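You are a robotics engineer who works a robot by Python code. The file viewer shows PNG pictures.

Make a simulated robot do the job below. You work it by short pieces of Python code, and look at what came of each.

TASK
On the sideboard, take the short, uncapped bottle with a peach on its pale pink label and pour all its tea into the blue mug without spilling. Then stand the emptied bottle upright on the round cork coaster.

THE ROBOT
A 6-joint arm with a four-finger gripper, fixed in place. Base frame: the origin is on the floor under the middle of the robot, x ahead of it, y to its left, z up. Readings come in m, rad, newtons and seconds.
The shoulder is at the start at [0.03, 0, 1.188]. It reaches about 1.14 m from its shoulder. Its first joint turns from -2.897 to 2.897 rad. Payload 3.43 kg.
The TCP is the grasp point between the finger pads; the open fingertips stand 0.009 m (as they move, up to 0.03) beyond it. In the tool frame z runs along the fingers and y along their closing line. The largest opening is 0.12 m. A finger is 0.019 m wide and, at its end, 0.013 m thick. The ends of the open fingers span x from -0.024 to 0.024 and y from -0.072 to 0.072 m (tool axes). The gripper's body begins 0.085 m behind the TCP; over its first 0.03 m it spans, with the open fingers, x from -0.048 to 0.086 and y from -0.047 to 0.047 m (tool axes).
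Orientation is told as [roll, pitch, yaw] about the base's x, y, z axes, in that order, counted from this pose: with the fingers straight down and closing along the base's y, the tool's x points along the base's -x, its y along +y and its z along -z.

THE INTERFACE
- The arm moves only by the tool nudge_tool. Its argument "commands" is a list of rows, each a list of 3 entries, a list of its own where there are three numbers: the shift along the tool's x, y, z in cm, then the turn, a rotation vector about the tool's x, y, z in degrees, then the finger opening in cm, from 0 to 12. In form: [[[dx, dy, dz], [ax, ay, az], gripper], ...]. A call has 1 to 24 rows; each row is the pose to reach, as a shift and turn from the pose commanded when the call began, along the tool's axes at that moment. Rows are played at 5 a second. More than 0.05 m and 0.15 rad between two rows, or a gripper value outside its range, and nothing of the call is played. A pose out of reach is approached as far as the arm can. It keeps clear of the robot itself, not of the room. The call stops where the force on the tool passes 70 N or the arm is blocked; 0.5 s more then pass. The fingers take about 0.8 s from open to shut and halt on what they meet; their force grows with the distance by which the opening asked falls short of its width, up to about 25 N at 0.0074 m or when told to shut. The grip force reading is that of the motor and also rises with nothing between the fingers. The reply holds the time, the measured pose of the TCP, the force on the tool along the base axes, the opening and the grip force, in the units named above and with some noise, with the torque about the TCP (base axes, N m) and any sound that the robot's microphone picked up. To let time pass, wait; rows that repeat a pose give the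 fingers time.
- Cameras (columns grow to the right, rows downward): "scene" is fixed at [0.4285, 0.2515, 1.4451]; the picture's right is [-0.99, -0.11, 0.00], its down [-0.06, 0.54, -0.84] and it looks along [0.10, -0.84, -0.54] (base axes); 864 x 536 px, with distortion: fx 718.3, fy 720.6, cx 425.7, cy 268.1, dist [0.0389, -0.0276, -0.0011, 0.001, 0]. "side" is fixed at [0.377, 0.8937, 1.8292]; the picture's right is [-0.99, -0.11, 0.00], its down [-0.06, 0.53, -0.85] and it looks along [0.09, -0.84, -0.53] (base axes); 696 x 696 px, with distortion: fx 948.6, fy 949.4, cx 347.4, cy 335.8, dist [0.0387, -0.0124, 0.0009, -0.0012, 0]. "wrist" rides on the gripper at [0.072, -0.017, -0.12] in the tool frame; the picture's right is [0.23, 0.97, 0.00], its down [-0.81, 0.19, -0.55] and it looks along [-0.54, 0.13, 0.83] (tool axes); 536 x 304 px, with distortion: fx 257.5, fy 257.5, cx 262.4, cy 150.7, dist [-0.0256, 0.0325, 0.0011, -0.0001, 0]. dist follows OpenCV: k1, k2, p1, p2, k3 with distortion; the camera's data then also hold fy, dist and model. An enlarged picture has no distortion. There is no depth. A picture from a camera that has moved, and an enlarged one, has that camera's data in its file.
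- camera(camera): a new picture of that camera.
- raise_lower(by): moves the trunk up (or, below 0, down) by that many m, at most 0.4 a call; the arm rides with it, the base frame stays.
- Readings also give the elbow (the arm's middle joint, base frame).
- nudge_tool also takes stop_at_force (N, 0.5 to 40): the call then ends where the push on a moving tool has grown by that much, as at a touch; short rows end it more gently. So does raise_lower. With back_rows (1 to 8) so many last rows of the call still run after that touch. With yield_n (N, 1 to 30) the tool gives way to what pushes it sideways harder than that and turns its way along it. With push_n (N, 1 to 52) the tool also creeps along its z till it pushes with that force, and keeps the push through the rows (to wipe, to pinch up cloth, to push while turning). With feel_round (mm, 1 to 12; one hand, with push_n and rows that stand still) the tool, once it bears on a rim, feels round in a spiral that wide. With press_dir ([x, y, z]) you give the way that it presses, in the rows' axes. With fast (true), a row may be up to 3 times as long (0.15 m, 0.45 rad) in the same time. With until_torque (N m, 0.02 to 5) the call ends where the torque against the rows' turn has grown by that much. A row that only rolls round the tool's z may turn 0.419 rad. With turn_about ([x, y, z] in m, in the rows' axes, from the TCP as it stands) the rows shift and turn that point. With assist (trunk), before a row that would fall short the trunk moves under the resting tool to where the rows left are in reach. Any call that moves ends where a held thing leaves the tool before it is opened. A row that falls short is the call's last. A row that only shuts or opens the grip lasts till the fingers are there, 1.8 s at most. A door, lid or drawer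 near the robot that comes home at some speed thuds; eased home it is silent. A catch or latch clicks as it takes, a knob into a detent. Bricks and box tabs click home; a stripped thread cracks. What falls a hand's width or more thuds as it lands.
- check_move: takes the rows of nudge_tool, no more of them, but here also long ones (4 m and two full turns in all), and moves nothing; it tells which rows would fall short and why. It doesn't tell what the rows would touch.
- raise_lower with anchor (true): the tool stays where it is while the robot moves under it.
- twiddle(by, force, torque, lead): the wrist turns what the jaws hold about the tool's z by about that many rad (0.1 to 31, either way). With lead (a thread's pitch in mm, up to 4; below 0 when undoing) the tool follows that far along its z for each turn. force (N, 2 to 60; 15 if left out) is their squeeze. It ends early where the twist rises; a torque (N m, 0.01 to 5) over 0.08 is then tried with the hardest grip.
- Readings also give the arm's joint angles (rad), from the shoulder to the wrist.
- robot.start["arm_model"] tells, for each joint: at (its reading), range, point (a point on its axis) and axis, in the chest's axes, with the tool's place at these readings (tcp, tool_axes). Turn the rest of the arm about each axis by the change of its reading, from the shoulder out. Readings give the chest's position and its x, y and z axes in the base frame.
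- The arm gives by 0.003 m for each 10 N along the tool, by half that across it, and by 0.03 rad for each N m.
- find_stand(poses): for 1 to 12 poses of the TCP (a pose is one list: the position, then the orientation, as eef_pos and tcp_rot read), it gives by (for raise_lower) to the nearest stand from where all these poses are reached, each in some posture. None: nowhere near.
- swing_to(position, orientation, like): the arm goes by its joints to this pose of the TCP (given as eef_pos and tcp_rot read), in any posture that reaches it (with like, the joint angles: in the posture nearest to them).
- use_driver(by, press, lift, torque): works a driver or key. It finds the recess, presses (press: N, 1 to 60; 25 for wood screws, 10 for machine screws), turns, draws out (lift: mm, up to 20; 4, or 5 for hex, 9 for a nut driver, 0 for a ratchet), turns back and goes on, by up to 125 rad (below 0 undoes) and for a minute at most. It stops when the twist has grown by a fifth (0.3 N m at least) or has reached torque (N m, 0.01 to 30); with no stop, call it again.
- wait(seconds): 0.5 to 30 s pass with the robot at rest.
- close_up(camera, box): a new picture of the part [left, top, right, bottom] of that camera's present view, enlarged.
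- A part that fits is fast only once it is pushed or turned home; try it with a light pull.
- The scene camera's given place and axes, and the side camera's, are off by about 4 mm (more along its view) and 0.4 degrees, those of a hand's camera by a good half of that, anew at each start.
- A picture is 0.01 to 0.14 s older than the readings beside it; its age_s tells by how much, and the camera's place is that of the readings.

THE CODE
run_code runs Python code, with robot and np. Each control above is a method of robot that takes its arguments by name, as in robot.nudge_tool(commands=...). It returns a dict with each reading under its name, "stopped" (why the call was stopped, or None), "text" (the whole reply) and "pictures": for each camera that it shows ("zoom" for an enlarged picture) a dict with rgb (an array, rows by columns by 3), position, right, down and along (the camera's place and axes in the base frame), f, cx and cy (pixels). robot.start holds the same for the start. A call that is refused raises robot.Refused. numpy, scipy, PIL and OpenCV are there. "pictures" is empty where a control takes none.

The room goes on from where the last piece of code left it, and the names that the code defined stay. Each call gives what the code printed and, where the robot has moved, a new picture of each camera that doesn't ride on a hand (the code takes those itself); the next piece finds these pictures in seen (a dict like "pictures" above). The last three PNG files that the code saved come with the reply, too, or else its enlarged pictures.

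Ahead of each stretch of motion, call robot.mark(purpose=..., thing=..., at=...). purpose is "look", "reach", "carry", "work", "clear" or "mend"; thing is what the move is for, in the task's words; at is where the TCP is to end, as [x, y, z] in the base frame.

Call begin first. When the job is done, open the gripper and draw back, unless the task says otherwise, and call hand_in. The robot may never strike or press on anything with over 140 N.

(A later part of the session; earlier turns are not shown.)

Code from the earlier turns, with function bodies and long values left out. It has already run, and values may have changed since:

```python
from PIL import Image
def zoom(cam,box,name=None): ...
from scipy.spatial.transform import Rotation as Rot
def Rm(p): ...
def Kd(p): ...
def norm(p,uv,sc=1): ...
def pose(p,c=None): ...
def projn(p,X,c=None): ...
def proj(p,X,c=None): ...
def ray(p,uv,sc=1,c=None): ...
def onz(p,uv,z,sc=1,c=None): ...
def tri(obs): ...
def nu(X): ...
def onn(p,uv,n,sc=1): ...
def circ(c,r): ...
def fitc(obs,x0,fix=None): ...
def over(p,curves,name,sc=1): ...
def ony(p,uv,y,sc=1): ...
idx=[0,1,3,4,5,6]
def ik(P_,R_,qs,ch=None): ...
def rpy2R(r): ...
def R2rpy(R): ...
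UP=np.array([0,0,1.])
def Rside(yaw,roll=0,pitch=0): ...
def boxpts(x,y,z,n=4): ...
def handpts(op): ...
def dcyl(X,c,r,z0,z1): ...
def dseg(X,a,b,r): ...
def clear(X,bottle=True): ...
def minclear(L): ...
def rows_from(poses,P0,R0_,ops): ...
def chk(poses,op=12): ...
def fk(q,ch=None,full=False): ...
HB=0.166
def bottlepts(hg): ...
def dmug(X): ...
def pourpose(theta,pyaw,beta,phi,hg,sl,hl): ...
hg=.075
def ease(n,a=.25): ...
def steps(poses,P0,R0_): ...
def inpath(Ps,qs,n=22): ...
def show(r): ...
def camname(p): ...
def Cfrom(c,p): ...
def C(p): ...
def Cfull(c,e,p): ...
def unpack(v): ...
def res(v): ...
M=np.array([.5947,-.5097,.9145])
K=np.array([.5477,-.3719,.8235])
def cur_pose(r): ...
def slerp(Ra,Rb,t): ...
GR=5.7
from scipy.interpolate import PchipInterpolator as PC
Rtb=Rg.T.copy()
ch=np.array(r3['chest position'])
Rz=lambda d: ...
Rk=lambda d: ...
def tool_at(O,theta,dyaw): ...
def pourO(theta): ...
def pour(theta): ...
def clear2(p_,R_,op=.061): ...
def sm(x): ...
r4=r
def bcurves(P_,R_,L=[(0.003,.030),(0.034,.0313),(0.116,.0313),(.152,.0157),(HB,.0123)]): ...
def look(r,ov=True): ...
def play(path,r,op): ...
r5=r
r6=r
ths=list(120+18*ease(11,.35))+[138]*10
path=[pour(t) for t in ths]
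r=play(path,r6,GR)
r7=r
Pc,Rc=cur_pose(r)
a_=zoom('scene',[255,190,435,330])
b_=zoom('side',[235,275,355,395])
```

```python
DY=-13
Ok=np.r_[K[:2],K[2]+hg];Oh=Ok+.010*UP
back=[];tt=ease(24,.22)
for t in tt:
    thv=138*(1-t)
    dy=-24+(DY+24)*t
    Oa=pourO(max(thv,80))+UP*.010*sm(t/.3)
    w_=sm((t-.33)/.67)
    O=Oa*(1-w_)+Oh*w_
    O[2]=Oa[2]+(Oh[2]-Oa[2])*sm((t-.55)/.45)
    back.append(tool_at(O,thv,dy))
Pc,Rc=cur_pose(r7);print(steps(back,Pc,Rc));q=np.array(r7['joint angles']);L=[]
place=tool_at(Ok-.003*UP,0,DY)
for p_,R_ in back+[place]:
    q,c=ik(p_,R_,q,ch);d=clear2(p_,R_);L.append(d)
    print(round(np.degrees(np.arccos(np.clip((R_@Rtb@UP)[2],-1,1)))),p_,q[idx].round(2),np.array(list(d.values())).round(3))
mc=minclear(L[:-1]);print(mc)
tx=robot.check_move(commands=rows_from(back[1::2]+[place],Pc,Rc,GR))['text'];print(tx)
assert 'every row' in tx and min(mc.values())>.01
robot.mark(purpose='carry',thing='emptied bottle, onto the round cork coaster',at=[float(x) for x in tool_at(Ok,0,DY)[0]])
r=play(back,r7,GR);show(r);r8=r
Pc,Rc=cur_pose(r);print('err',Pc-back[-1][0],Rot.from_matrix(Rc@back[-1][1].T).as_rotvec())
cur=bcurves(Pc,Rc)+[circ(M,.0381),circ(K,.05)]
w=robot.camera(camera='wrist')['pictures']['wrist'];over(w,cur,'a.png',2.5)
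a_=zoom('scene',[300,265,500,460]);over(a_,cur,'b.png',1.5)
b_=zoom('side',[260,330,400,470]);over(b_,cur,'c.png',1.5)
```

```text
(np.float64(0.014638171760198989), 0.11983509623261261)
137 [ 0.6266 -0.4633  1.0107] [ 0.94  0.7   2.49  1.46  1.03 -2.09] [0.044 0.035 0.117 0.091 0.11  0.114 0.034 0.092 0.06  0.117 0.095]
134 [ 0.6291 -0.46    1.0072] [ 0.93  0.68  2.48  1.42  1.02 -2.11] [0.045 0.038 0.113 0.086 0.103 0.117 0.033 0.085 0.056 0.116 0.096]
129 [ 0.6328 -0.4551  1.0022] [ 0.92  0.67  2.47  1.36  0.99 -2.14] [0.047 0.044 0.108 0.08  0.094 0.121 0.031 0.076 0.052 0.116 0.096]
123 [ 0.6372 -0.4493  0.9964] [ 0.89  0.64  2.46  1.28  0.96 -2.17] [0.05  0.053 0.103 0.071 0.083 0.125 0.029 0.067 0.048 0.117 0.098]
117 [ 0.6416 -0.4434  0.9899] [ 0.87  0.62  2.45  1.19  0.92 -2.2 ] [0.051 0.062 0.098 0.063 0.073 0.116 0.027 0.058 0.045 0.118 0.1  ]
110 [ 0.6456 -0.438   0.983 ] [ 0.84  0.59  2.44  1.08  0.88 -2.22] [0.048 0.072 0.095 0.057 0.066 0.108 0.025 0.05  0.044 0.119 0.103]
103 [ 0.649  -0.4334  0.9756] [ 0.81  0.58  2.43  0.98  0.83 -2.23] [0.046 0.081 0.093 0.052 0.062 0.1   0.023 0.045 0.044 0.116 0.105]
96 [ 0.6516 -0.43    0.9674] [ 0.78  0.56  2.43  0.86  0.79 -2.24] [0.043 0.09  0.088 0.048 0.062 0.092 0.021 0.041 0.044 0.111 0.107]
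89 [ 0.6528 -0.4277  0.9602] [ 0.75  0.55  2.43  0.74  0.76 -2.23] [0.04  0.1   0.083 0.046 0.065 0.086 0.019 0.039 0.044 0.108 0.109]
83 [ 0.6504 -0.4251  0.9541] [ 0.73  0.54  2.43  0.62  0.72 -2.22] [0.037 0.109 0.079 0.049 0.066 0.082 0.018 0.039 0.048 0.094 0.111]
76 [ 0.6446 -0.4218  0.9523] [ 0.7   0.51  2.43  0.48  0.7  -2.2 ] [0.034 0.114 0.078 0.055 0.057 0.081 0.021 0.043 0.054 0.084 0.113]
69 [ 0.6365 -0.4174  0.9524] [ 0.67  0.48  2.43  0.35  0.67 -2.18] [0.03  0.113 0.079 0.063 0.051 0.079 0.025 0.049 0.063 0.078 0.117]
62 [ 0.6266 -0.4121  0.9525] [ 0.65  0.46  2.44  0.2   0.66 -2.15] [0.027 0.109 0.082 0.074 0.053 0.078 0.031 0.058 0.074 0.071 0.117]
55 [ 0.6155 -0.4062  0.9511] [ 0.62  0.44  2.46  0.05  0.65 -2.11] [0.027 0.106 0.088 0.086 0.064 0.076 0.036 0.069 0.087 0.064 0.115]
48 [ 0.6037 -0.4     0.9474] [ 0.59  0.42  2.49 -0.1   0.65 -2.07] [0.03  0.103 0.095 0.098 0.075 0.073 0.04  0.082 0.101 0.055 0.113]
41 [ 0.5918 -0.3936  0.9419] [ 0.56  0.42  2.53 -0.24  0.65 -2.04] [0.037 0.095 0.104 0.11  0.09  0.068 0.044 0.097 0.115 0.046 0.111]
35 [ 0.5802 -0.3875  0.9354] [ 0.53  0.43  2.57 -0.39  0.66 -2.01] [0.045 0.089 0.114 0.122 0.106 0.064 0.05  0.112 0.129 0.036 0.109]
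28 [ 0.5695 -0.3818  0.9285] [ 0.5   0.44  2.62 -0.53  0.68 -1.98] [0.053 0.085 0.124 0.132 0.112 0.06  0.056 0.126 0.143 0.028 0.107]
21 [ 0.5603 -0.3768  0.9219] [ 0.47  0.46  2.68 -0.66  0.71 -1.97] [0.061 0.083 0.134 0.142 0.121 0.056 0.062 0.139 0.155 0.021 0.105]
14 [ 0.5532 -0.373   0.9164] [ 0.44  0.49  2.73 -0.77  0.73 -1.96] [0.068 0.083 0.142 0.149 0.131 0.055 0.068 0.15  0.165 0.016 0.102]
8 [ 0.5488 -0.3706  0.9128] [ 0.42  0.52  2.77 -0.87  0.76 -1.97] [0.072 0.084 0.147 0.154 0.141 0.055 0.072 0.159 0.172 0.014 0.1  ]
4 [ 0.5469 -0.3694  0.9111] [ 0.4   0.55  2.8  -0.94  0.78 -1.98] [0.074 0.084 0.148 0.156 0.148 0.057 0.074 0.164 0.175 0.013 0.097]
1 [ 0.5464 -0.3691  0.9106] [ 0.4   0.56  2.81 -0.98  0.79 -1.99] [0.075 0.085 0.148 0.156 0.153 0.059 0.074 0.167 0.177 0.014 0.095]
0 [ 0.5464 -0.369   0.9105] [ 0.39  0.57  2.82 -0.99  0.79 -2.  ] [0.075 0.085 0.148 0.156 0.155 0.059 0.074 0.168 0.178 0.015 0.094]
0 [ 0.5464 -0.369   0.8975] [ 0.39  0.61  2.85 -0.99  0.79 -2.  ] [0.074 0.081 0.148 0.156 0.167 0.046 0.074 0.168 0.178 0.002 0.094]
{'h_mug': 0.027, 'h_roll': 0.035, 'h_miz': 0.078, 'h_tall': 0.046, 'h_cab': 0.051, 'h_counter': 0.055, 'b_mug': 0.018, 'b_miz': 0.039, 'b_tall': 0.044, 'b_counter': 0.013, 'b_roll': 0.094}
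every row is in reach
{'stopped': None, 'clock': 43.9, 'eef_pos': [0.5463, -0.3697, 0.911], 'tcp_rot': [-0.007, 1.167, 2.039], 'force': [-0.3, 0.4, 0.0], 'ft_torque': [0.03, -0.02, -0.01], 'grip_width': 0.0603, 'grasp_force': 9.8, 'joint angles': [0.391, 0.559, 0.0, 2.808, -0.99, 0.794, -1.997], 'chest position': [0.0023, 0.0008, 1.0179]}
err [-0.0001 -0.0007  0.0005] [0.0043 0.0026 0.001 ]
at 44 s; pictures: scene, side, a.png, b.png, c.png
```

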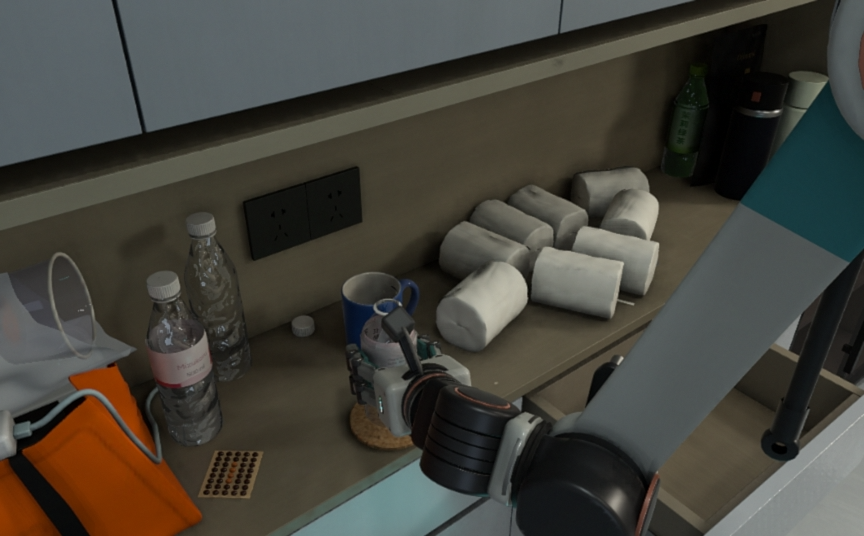

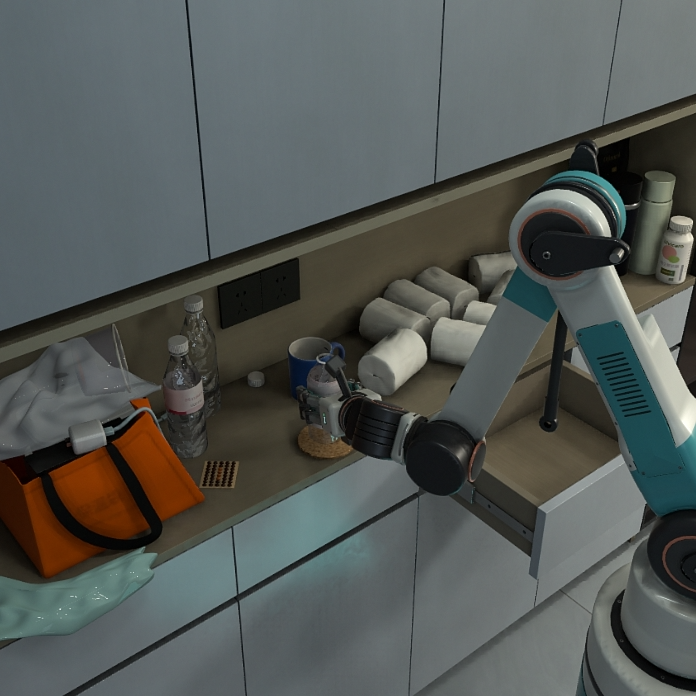

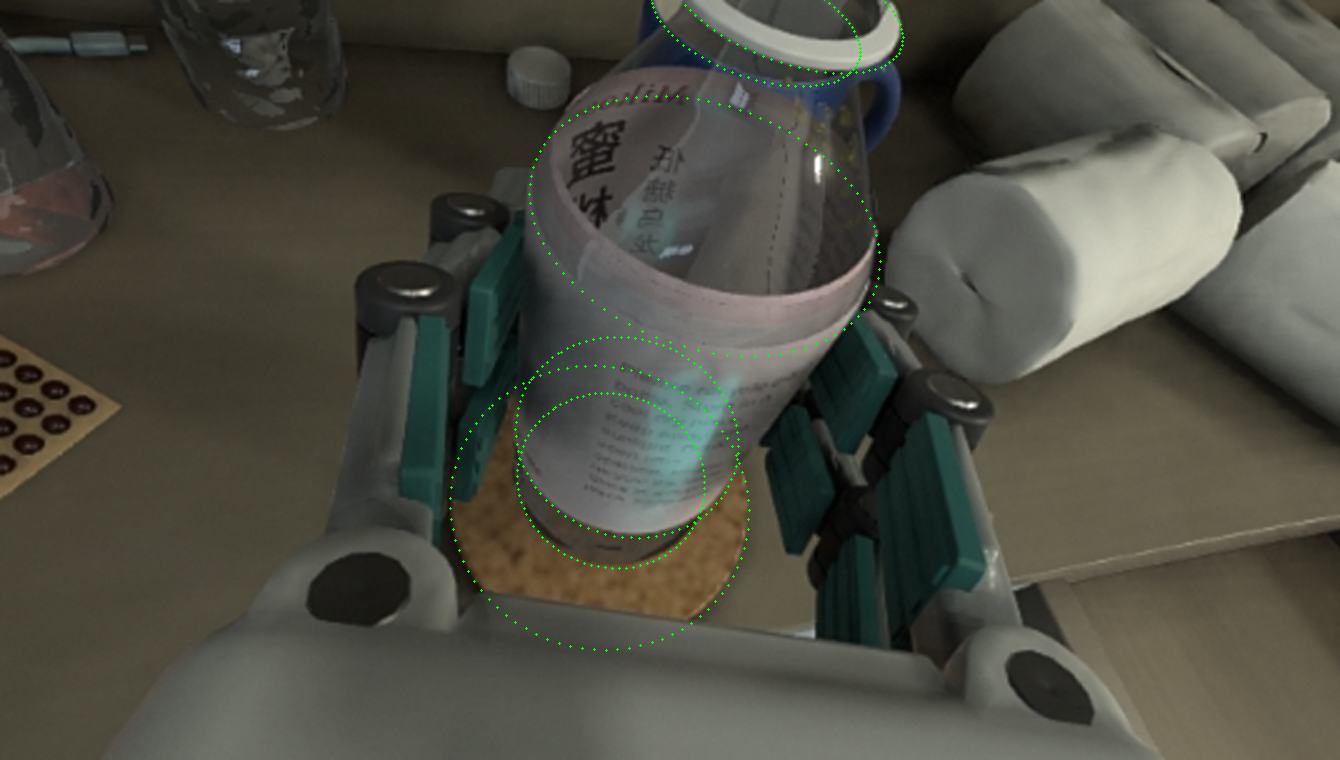

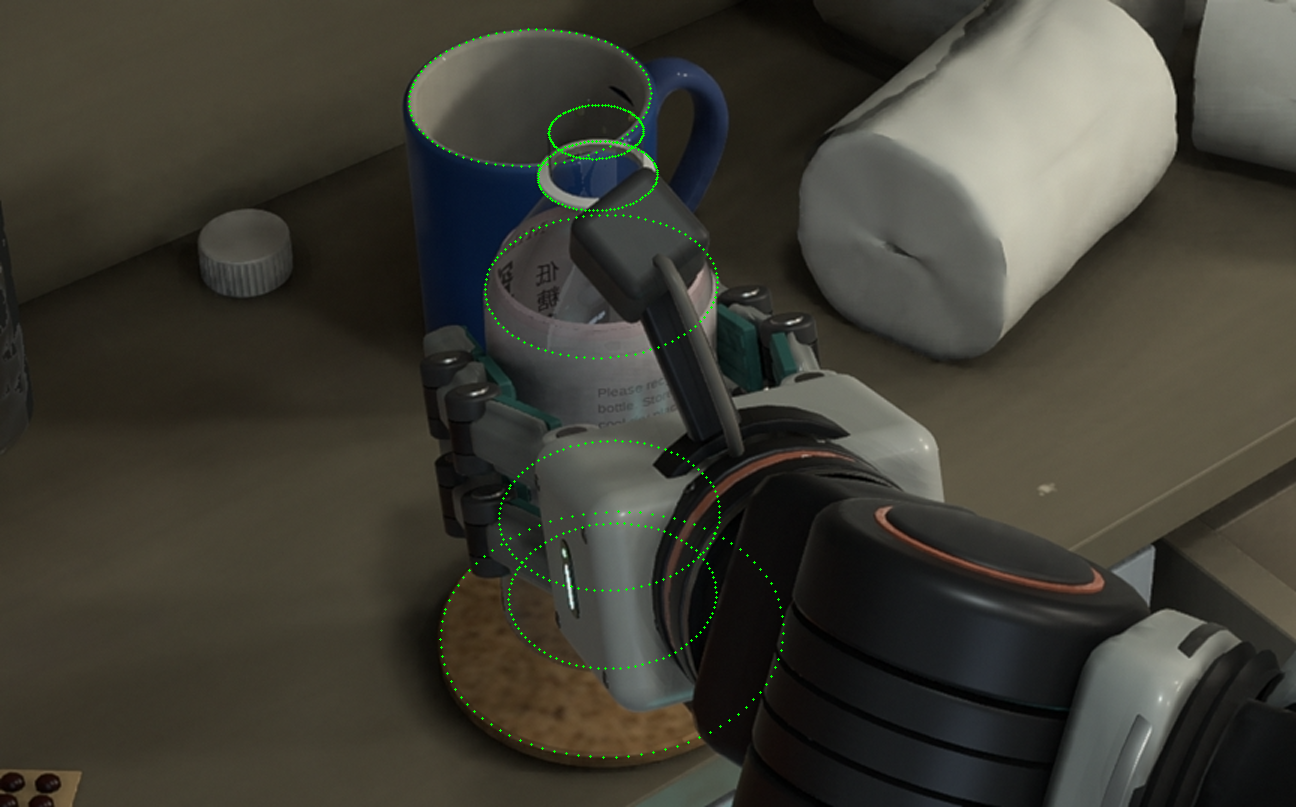

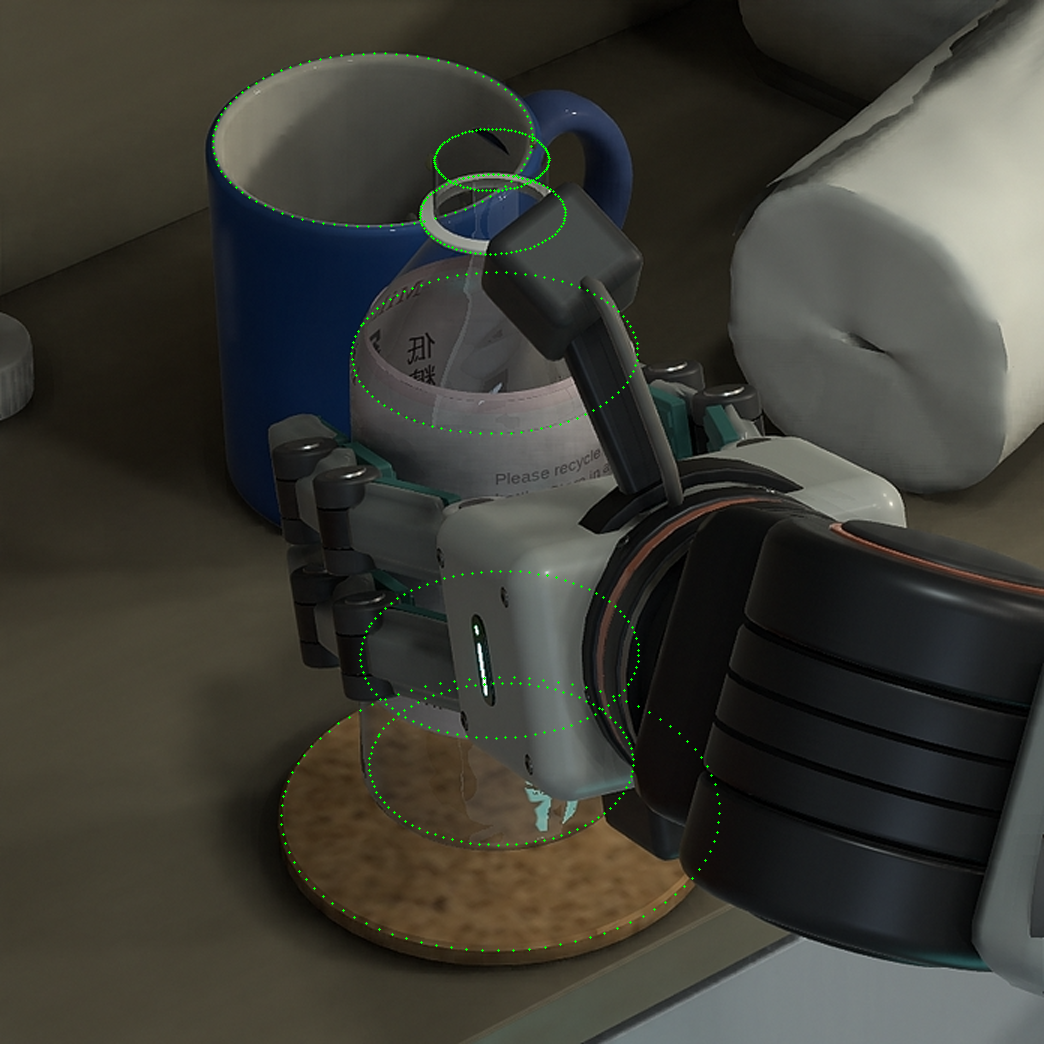

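```python
Pc,Rc=cur_pose(r8);Pp,Rp=tool_at(Ok,0,DY)
path=[]
for dz,t in ((.0075,.3),(.0045,.7),(.0025,1),(.001,1),(0,1),(-.001,1),(-.002,1),(-.003,1)):
    p_=Pc+(Pp-Pc)*t;p_[2]=Pp[2]+dz;path.append((p_,slerp(Rc,Rp,t)))
r=robot.nudge_tool(commands=rows_from(path,Pc,Rc,GR),stop_at_force=2.5);print(r['text']);r9=r
print(Pp)
```

```text
clock: 45.5
eef_pos: [0.5468, -0.3685, 0.9023]
tcp_rot: [0.001, 1.175, 2.044]
force: [-0.7, 0.3, 0.0]
ft_torque: [-0.03, -0.03, 0.02]
grip_width: 0.0603
grasp_force: 8.7
joint angles: [0.387, 0.59, 0.0, 2.841, -1.004, 0.794, -1.988]
elbow: [0.2423, -0.0906, 1.3655]
joints allow a turn about the tool's z of: [4.887, -0.873]
trunk travel left (down, up): [-0.005, 0.535]
chest position: [0.0022, 0.0008, 1.0179]
chest axes: [[1.0, 0.0, -0.0025], [0.0, 1.0, 0.0005], [0.0025, -0.0005, 1.0]]
stopped in row 5: the force on the tool changed by as much as was asked; the commanded pose now lies on the row's line, as far along as the tool got
[ 0.5464 -0.369   0.9005]
at 45 s; pictures: scene, side
```

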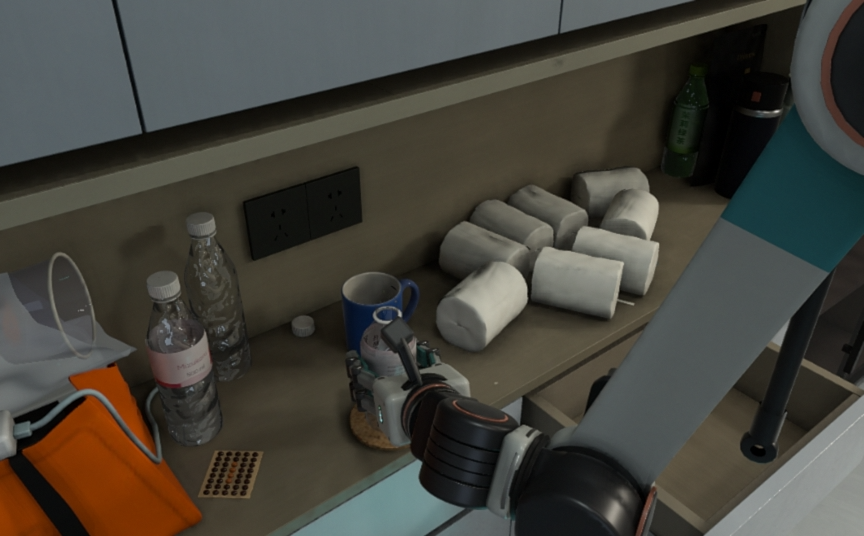

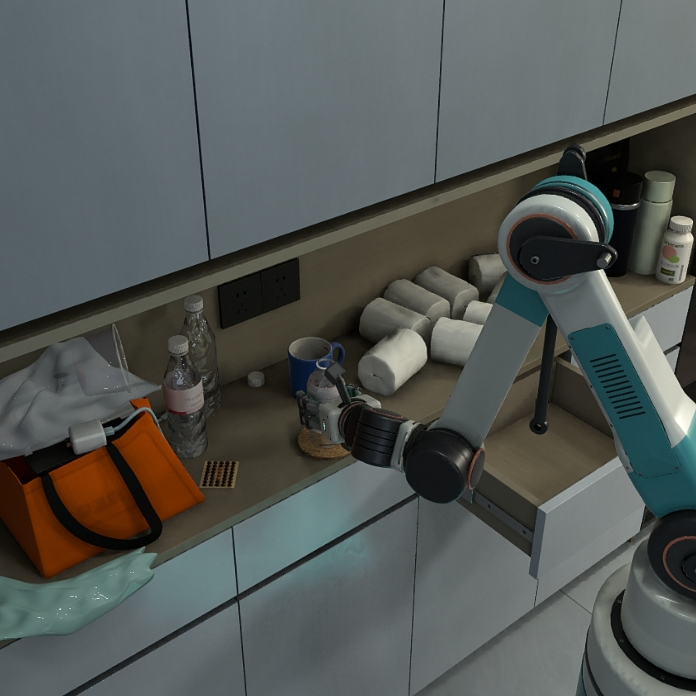

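```python
Pc,Rc=cur_pose(r9);hd=Rc[:,2].copy();hd[2]=0;hd/=np.linalg.norm(hd)
E=Pc-.09*hd+.14*UP;c1=Pc-.075*Rc[:,2]
ret=[((1-t)**2*Pc+2*t*(1-t)*c1+t*t*E,Rc) for t in ease(11,.4)]
path=[(Pc,Rc)]*2+ret;ops=[7.0,9.0]+[9.0]*len(ret)
q=np.array(r9['joint angles']);L=[]
for p_,R_ in ret:
    q,c=ik(p_,R_,q,ch);X=handpts(.09)@R_.T+p_;d=clear(X,False);d['bottle']=dcyl(X,K,.0315,K[2],K[2]+HB).min();L.append(d)
mc=minclear(L);print(mc,q)
rows=rows_from(path,Pc,Rc,ops);tx=robot.check_move(commands=rows)['text'];print(tx)
assert 'every row' in tx and min(mc.values())>.01
robot.mark(purpose='clear',thing='emptied bottle on the cork coaster',at=[float(x) for x in E])
r=robot.nudge_tool(commands=rows);print(r['text']);r10=r
cur=[circ([*K[:2],K[2]+.001+h],r_) for h,r_ in [(0.003,.030),(0.034,.0313),(.152,.0157)]]+[circ(M,.0381),circ(K,.05)]
w=robot.camera(camera='wrist')['pictures']['wrist'];over(w,[],'a.png',2.5)
a_=zoom('scene',[240,250,500,470]);over(a_,[],'b.png',1.5)
b_=zoom('side',[240,320,400,480]);over(b_,cur,'c.png',1.5)
```

```text
{'cab': 0.085, 'counter': 0.053, 'wall': 0.204, 'mug': 0.08, 'miz': 0.134, 'tall': 0.149, 'roll': 0.076, 'bottle': 0.013} [ 0.2355  0.0946  0.      2.4533 -1.0682  0.9277 -1.8896]
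every row is in reach
clock: 49.7
eef_pos: [0.5052, -0.2905, 1.0412]
tcp_rot: [-0.009, 1.176, 2.032]
force: [0.6, 0.5, -0.1]
ft_torque: [0.02, 0.05, -0.01]
grip_width: 0.09
grasp_force: 0.0
joint angles: [0.239, 0.089, 0.0, 2.45, -1.066, 0.922, -1.887]
elbow: [0.0652, -0.01, 1.4336]
joints allow a turn about the tool's z of: [4.887, -1.047]
trunk travel left (down, up): [-0.005, 0.535]
chest position: [0.0016, -0.0002, 1.0181]
chest axes: [[1.0, 0.0, -0.0018], [0.0, 1.0, 0.0], [0.0018, 0.0, 1.0]]
at 50 s; pictures: scene, side, a.png, b.png, c.png
```

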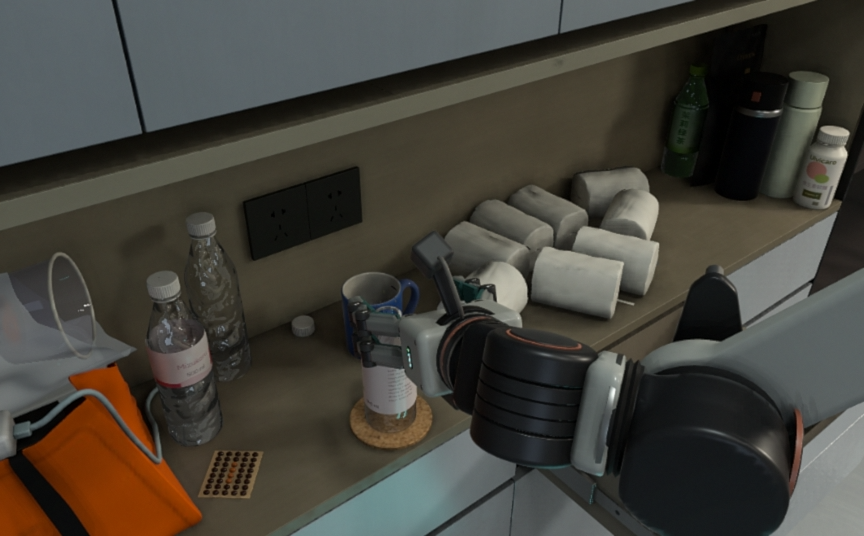

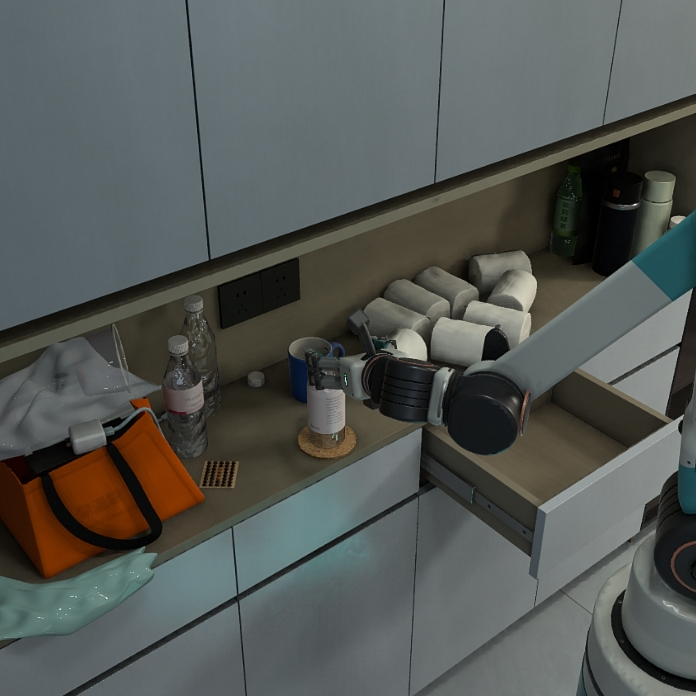

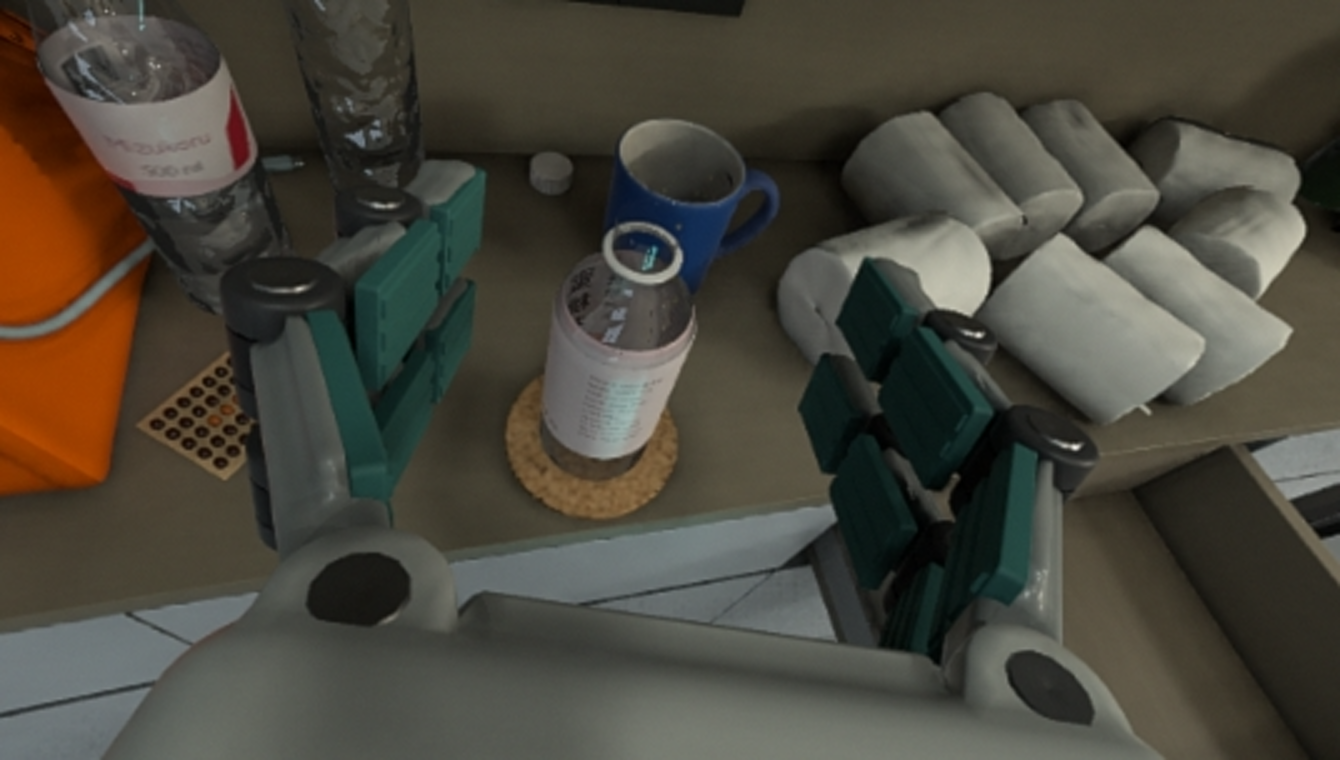

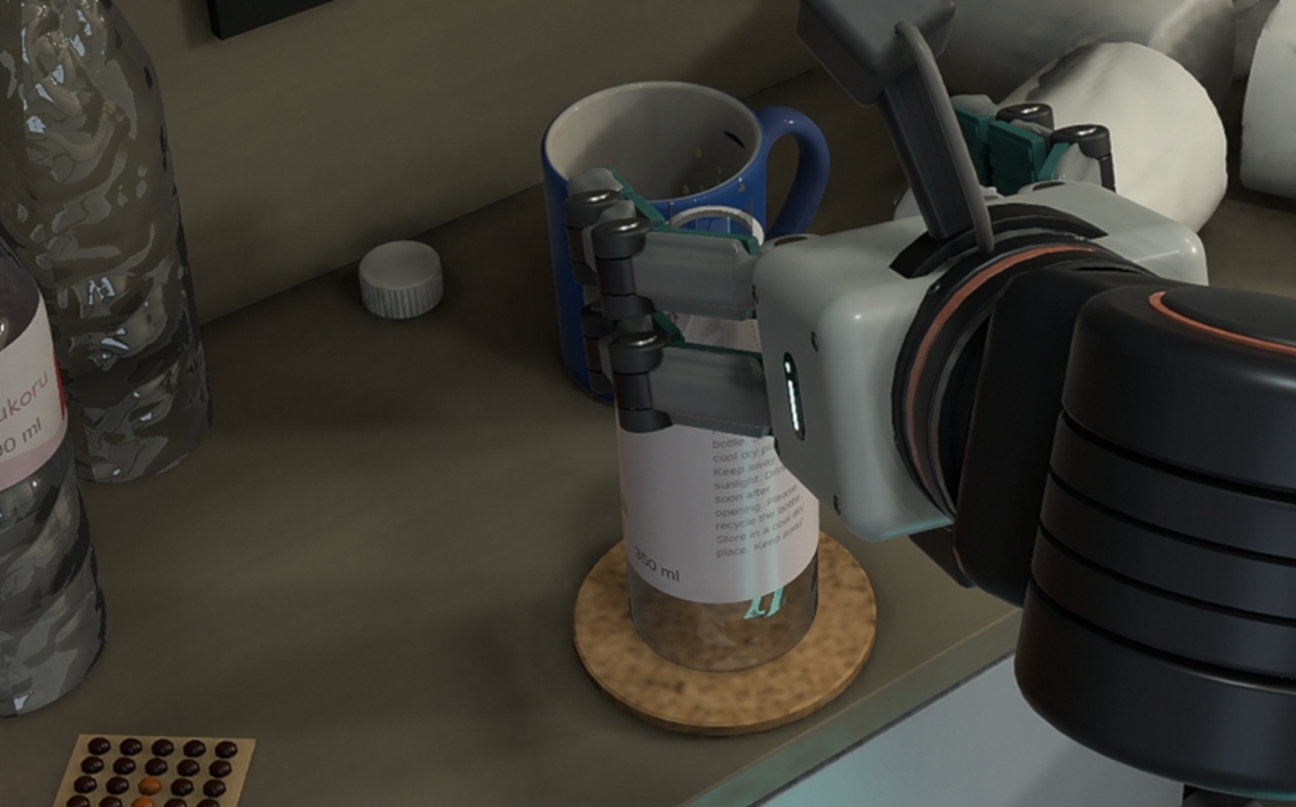

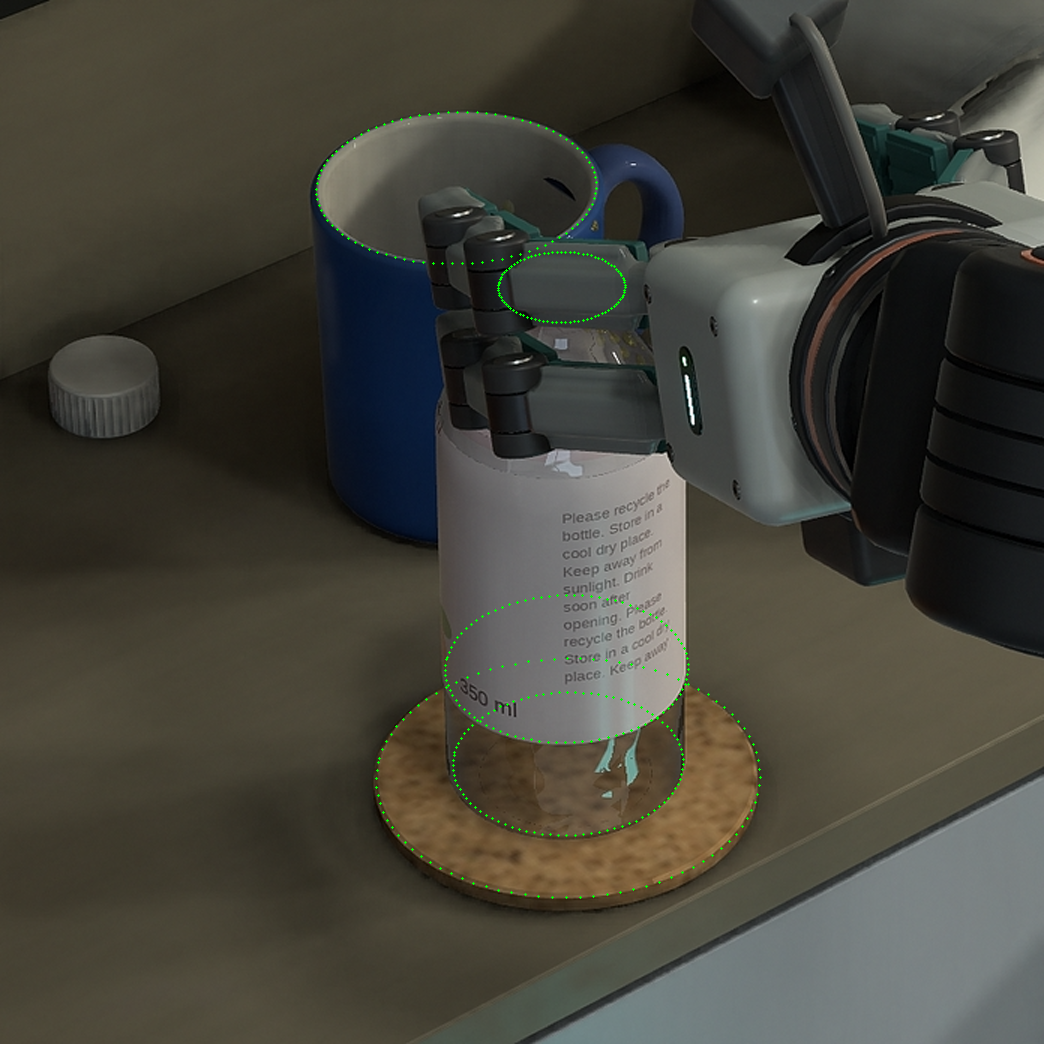

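```python
a_=zoom('wrist',[235,40,320,95]);im=np.clip((a_['rgb']/255.)**.65*255,0,255).astype(np.uint8);Image.fromarray(im).resize((1340,765),Image.LANCZOS).save('a.png')
a_=zoom('wrist',[190,40,350,150]);im=np.clip((a_['rgb']/255.)**.65*255,0,255).astype(np.uint8);Image.fromarray(im).resize((1340,765),Image.LANCZOS).save('b.png')
a_=zoom('wrist',[195,130,285,215]);Image.fromarray(a_['rgb']).resize((1340,765),Image.LANCZOS).save('c.png')
```

```text
at 50 s; pictures: a.png, b.png, c.png
```

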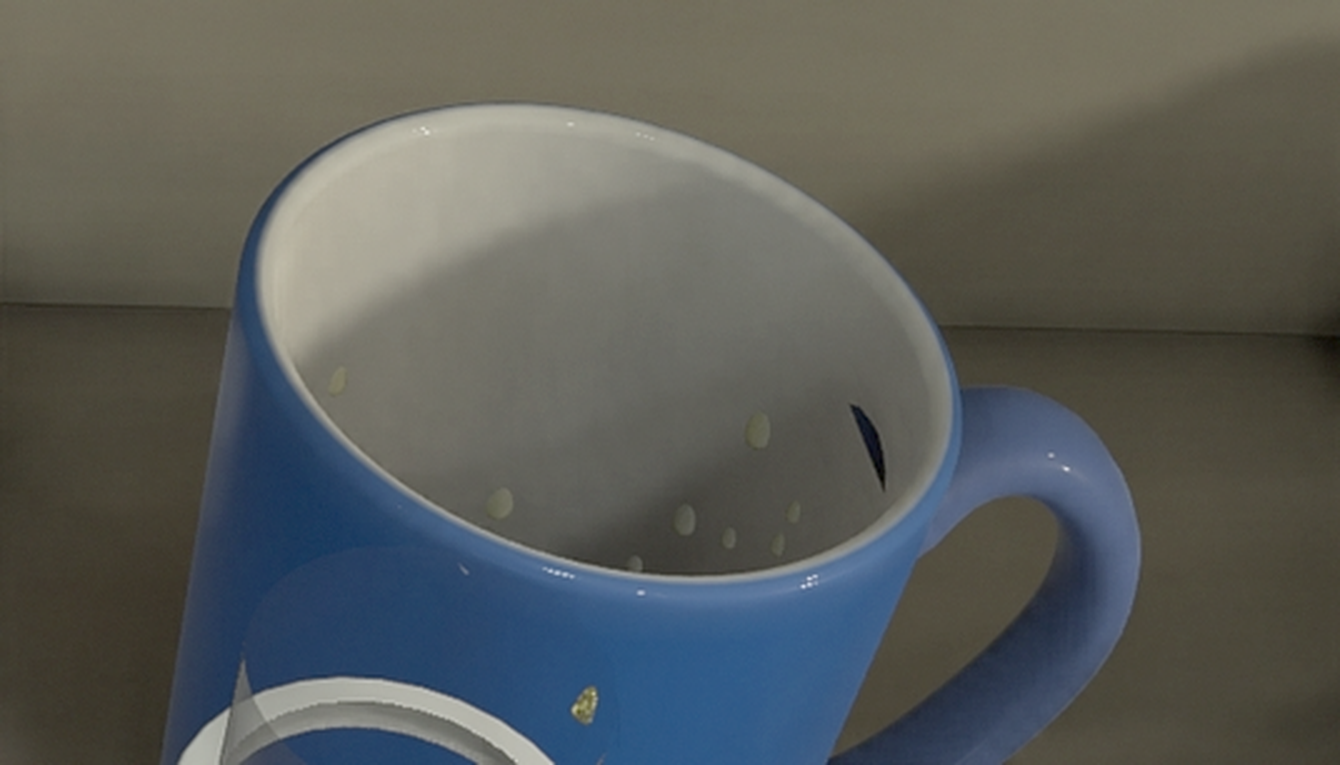

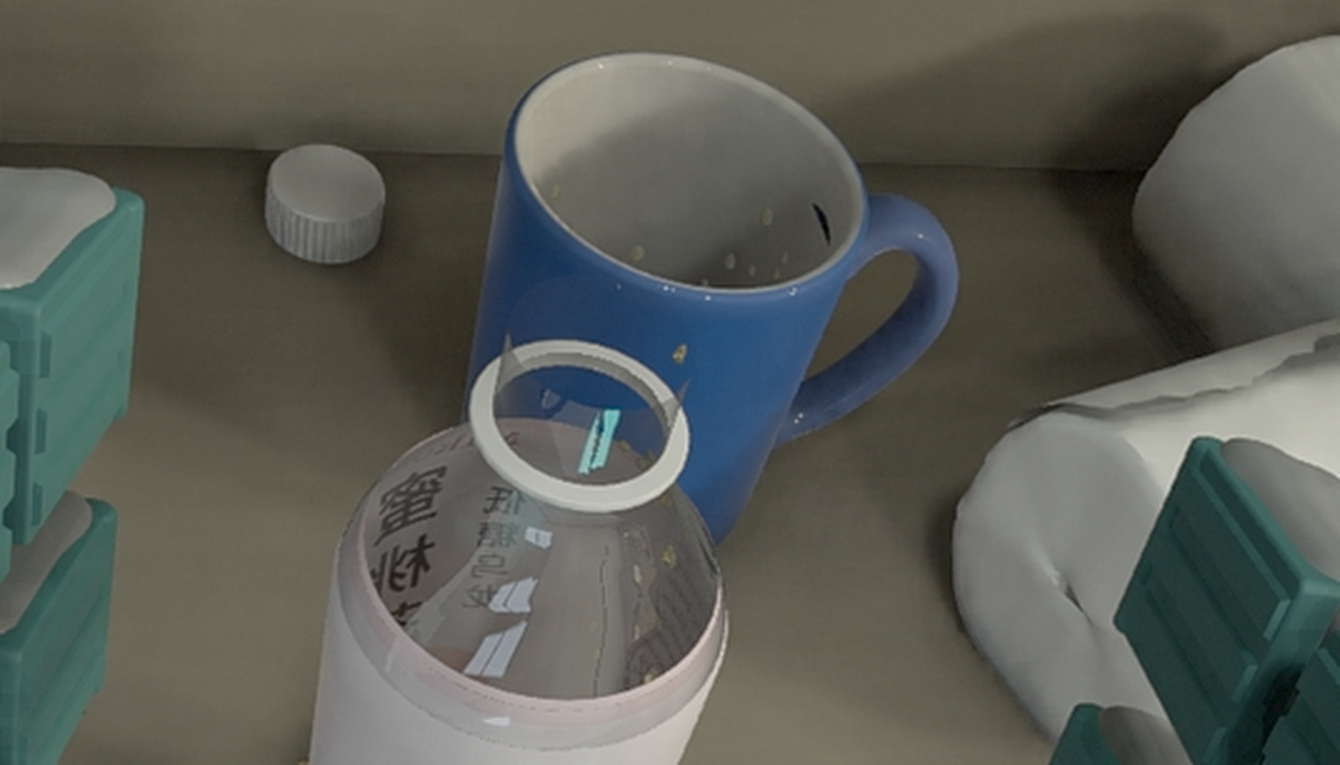

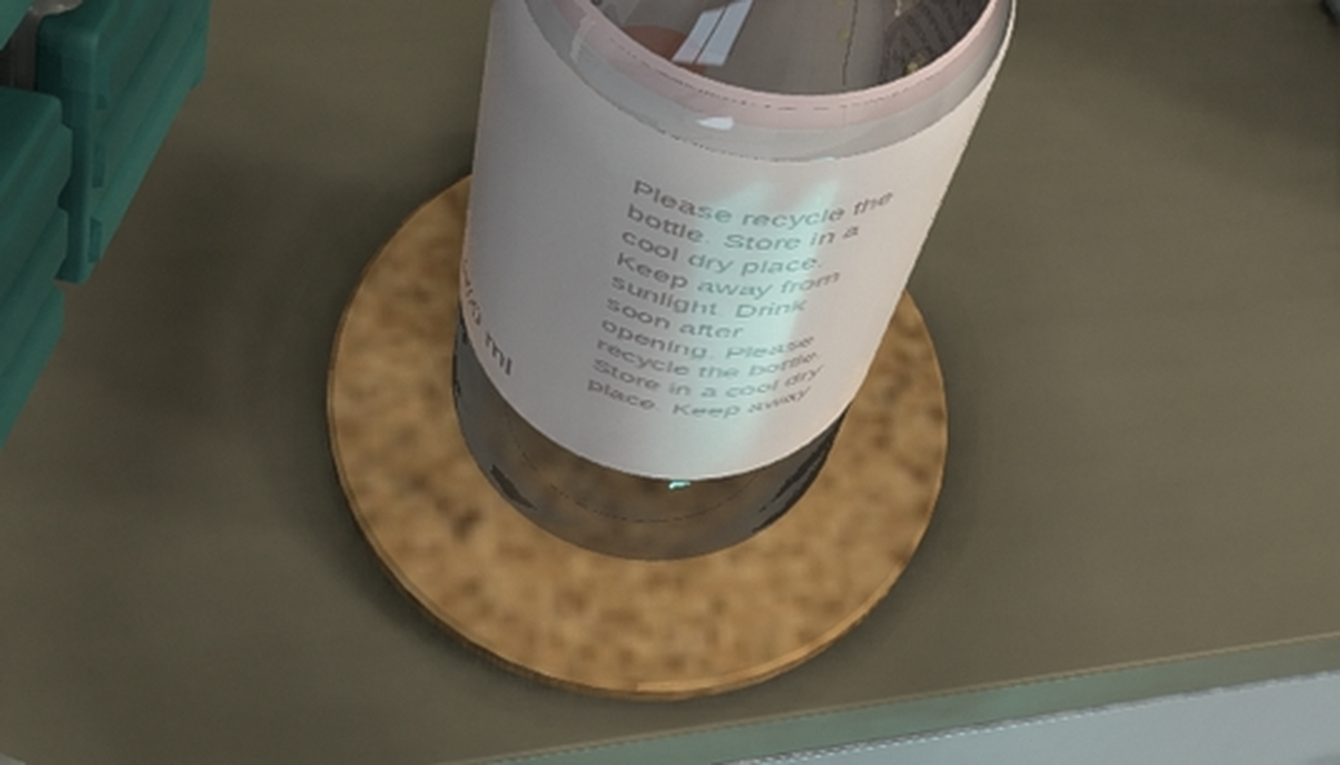

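Request:
hand_in()

```text
Handed in.
```

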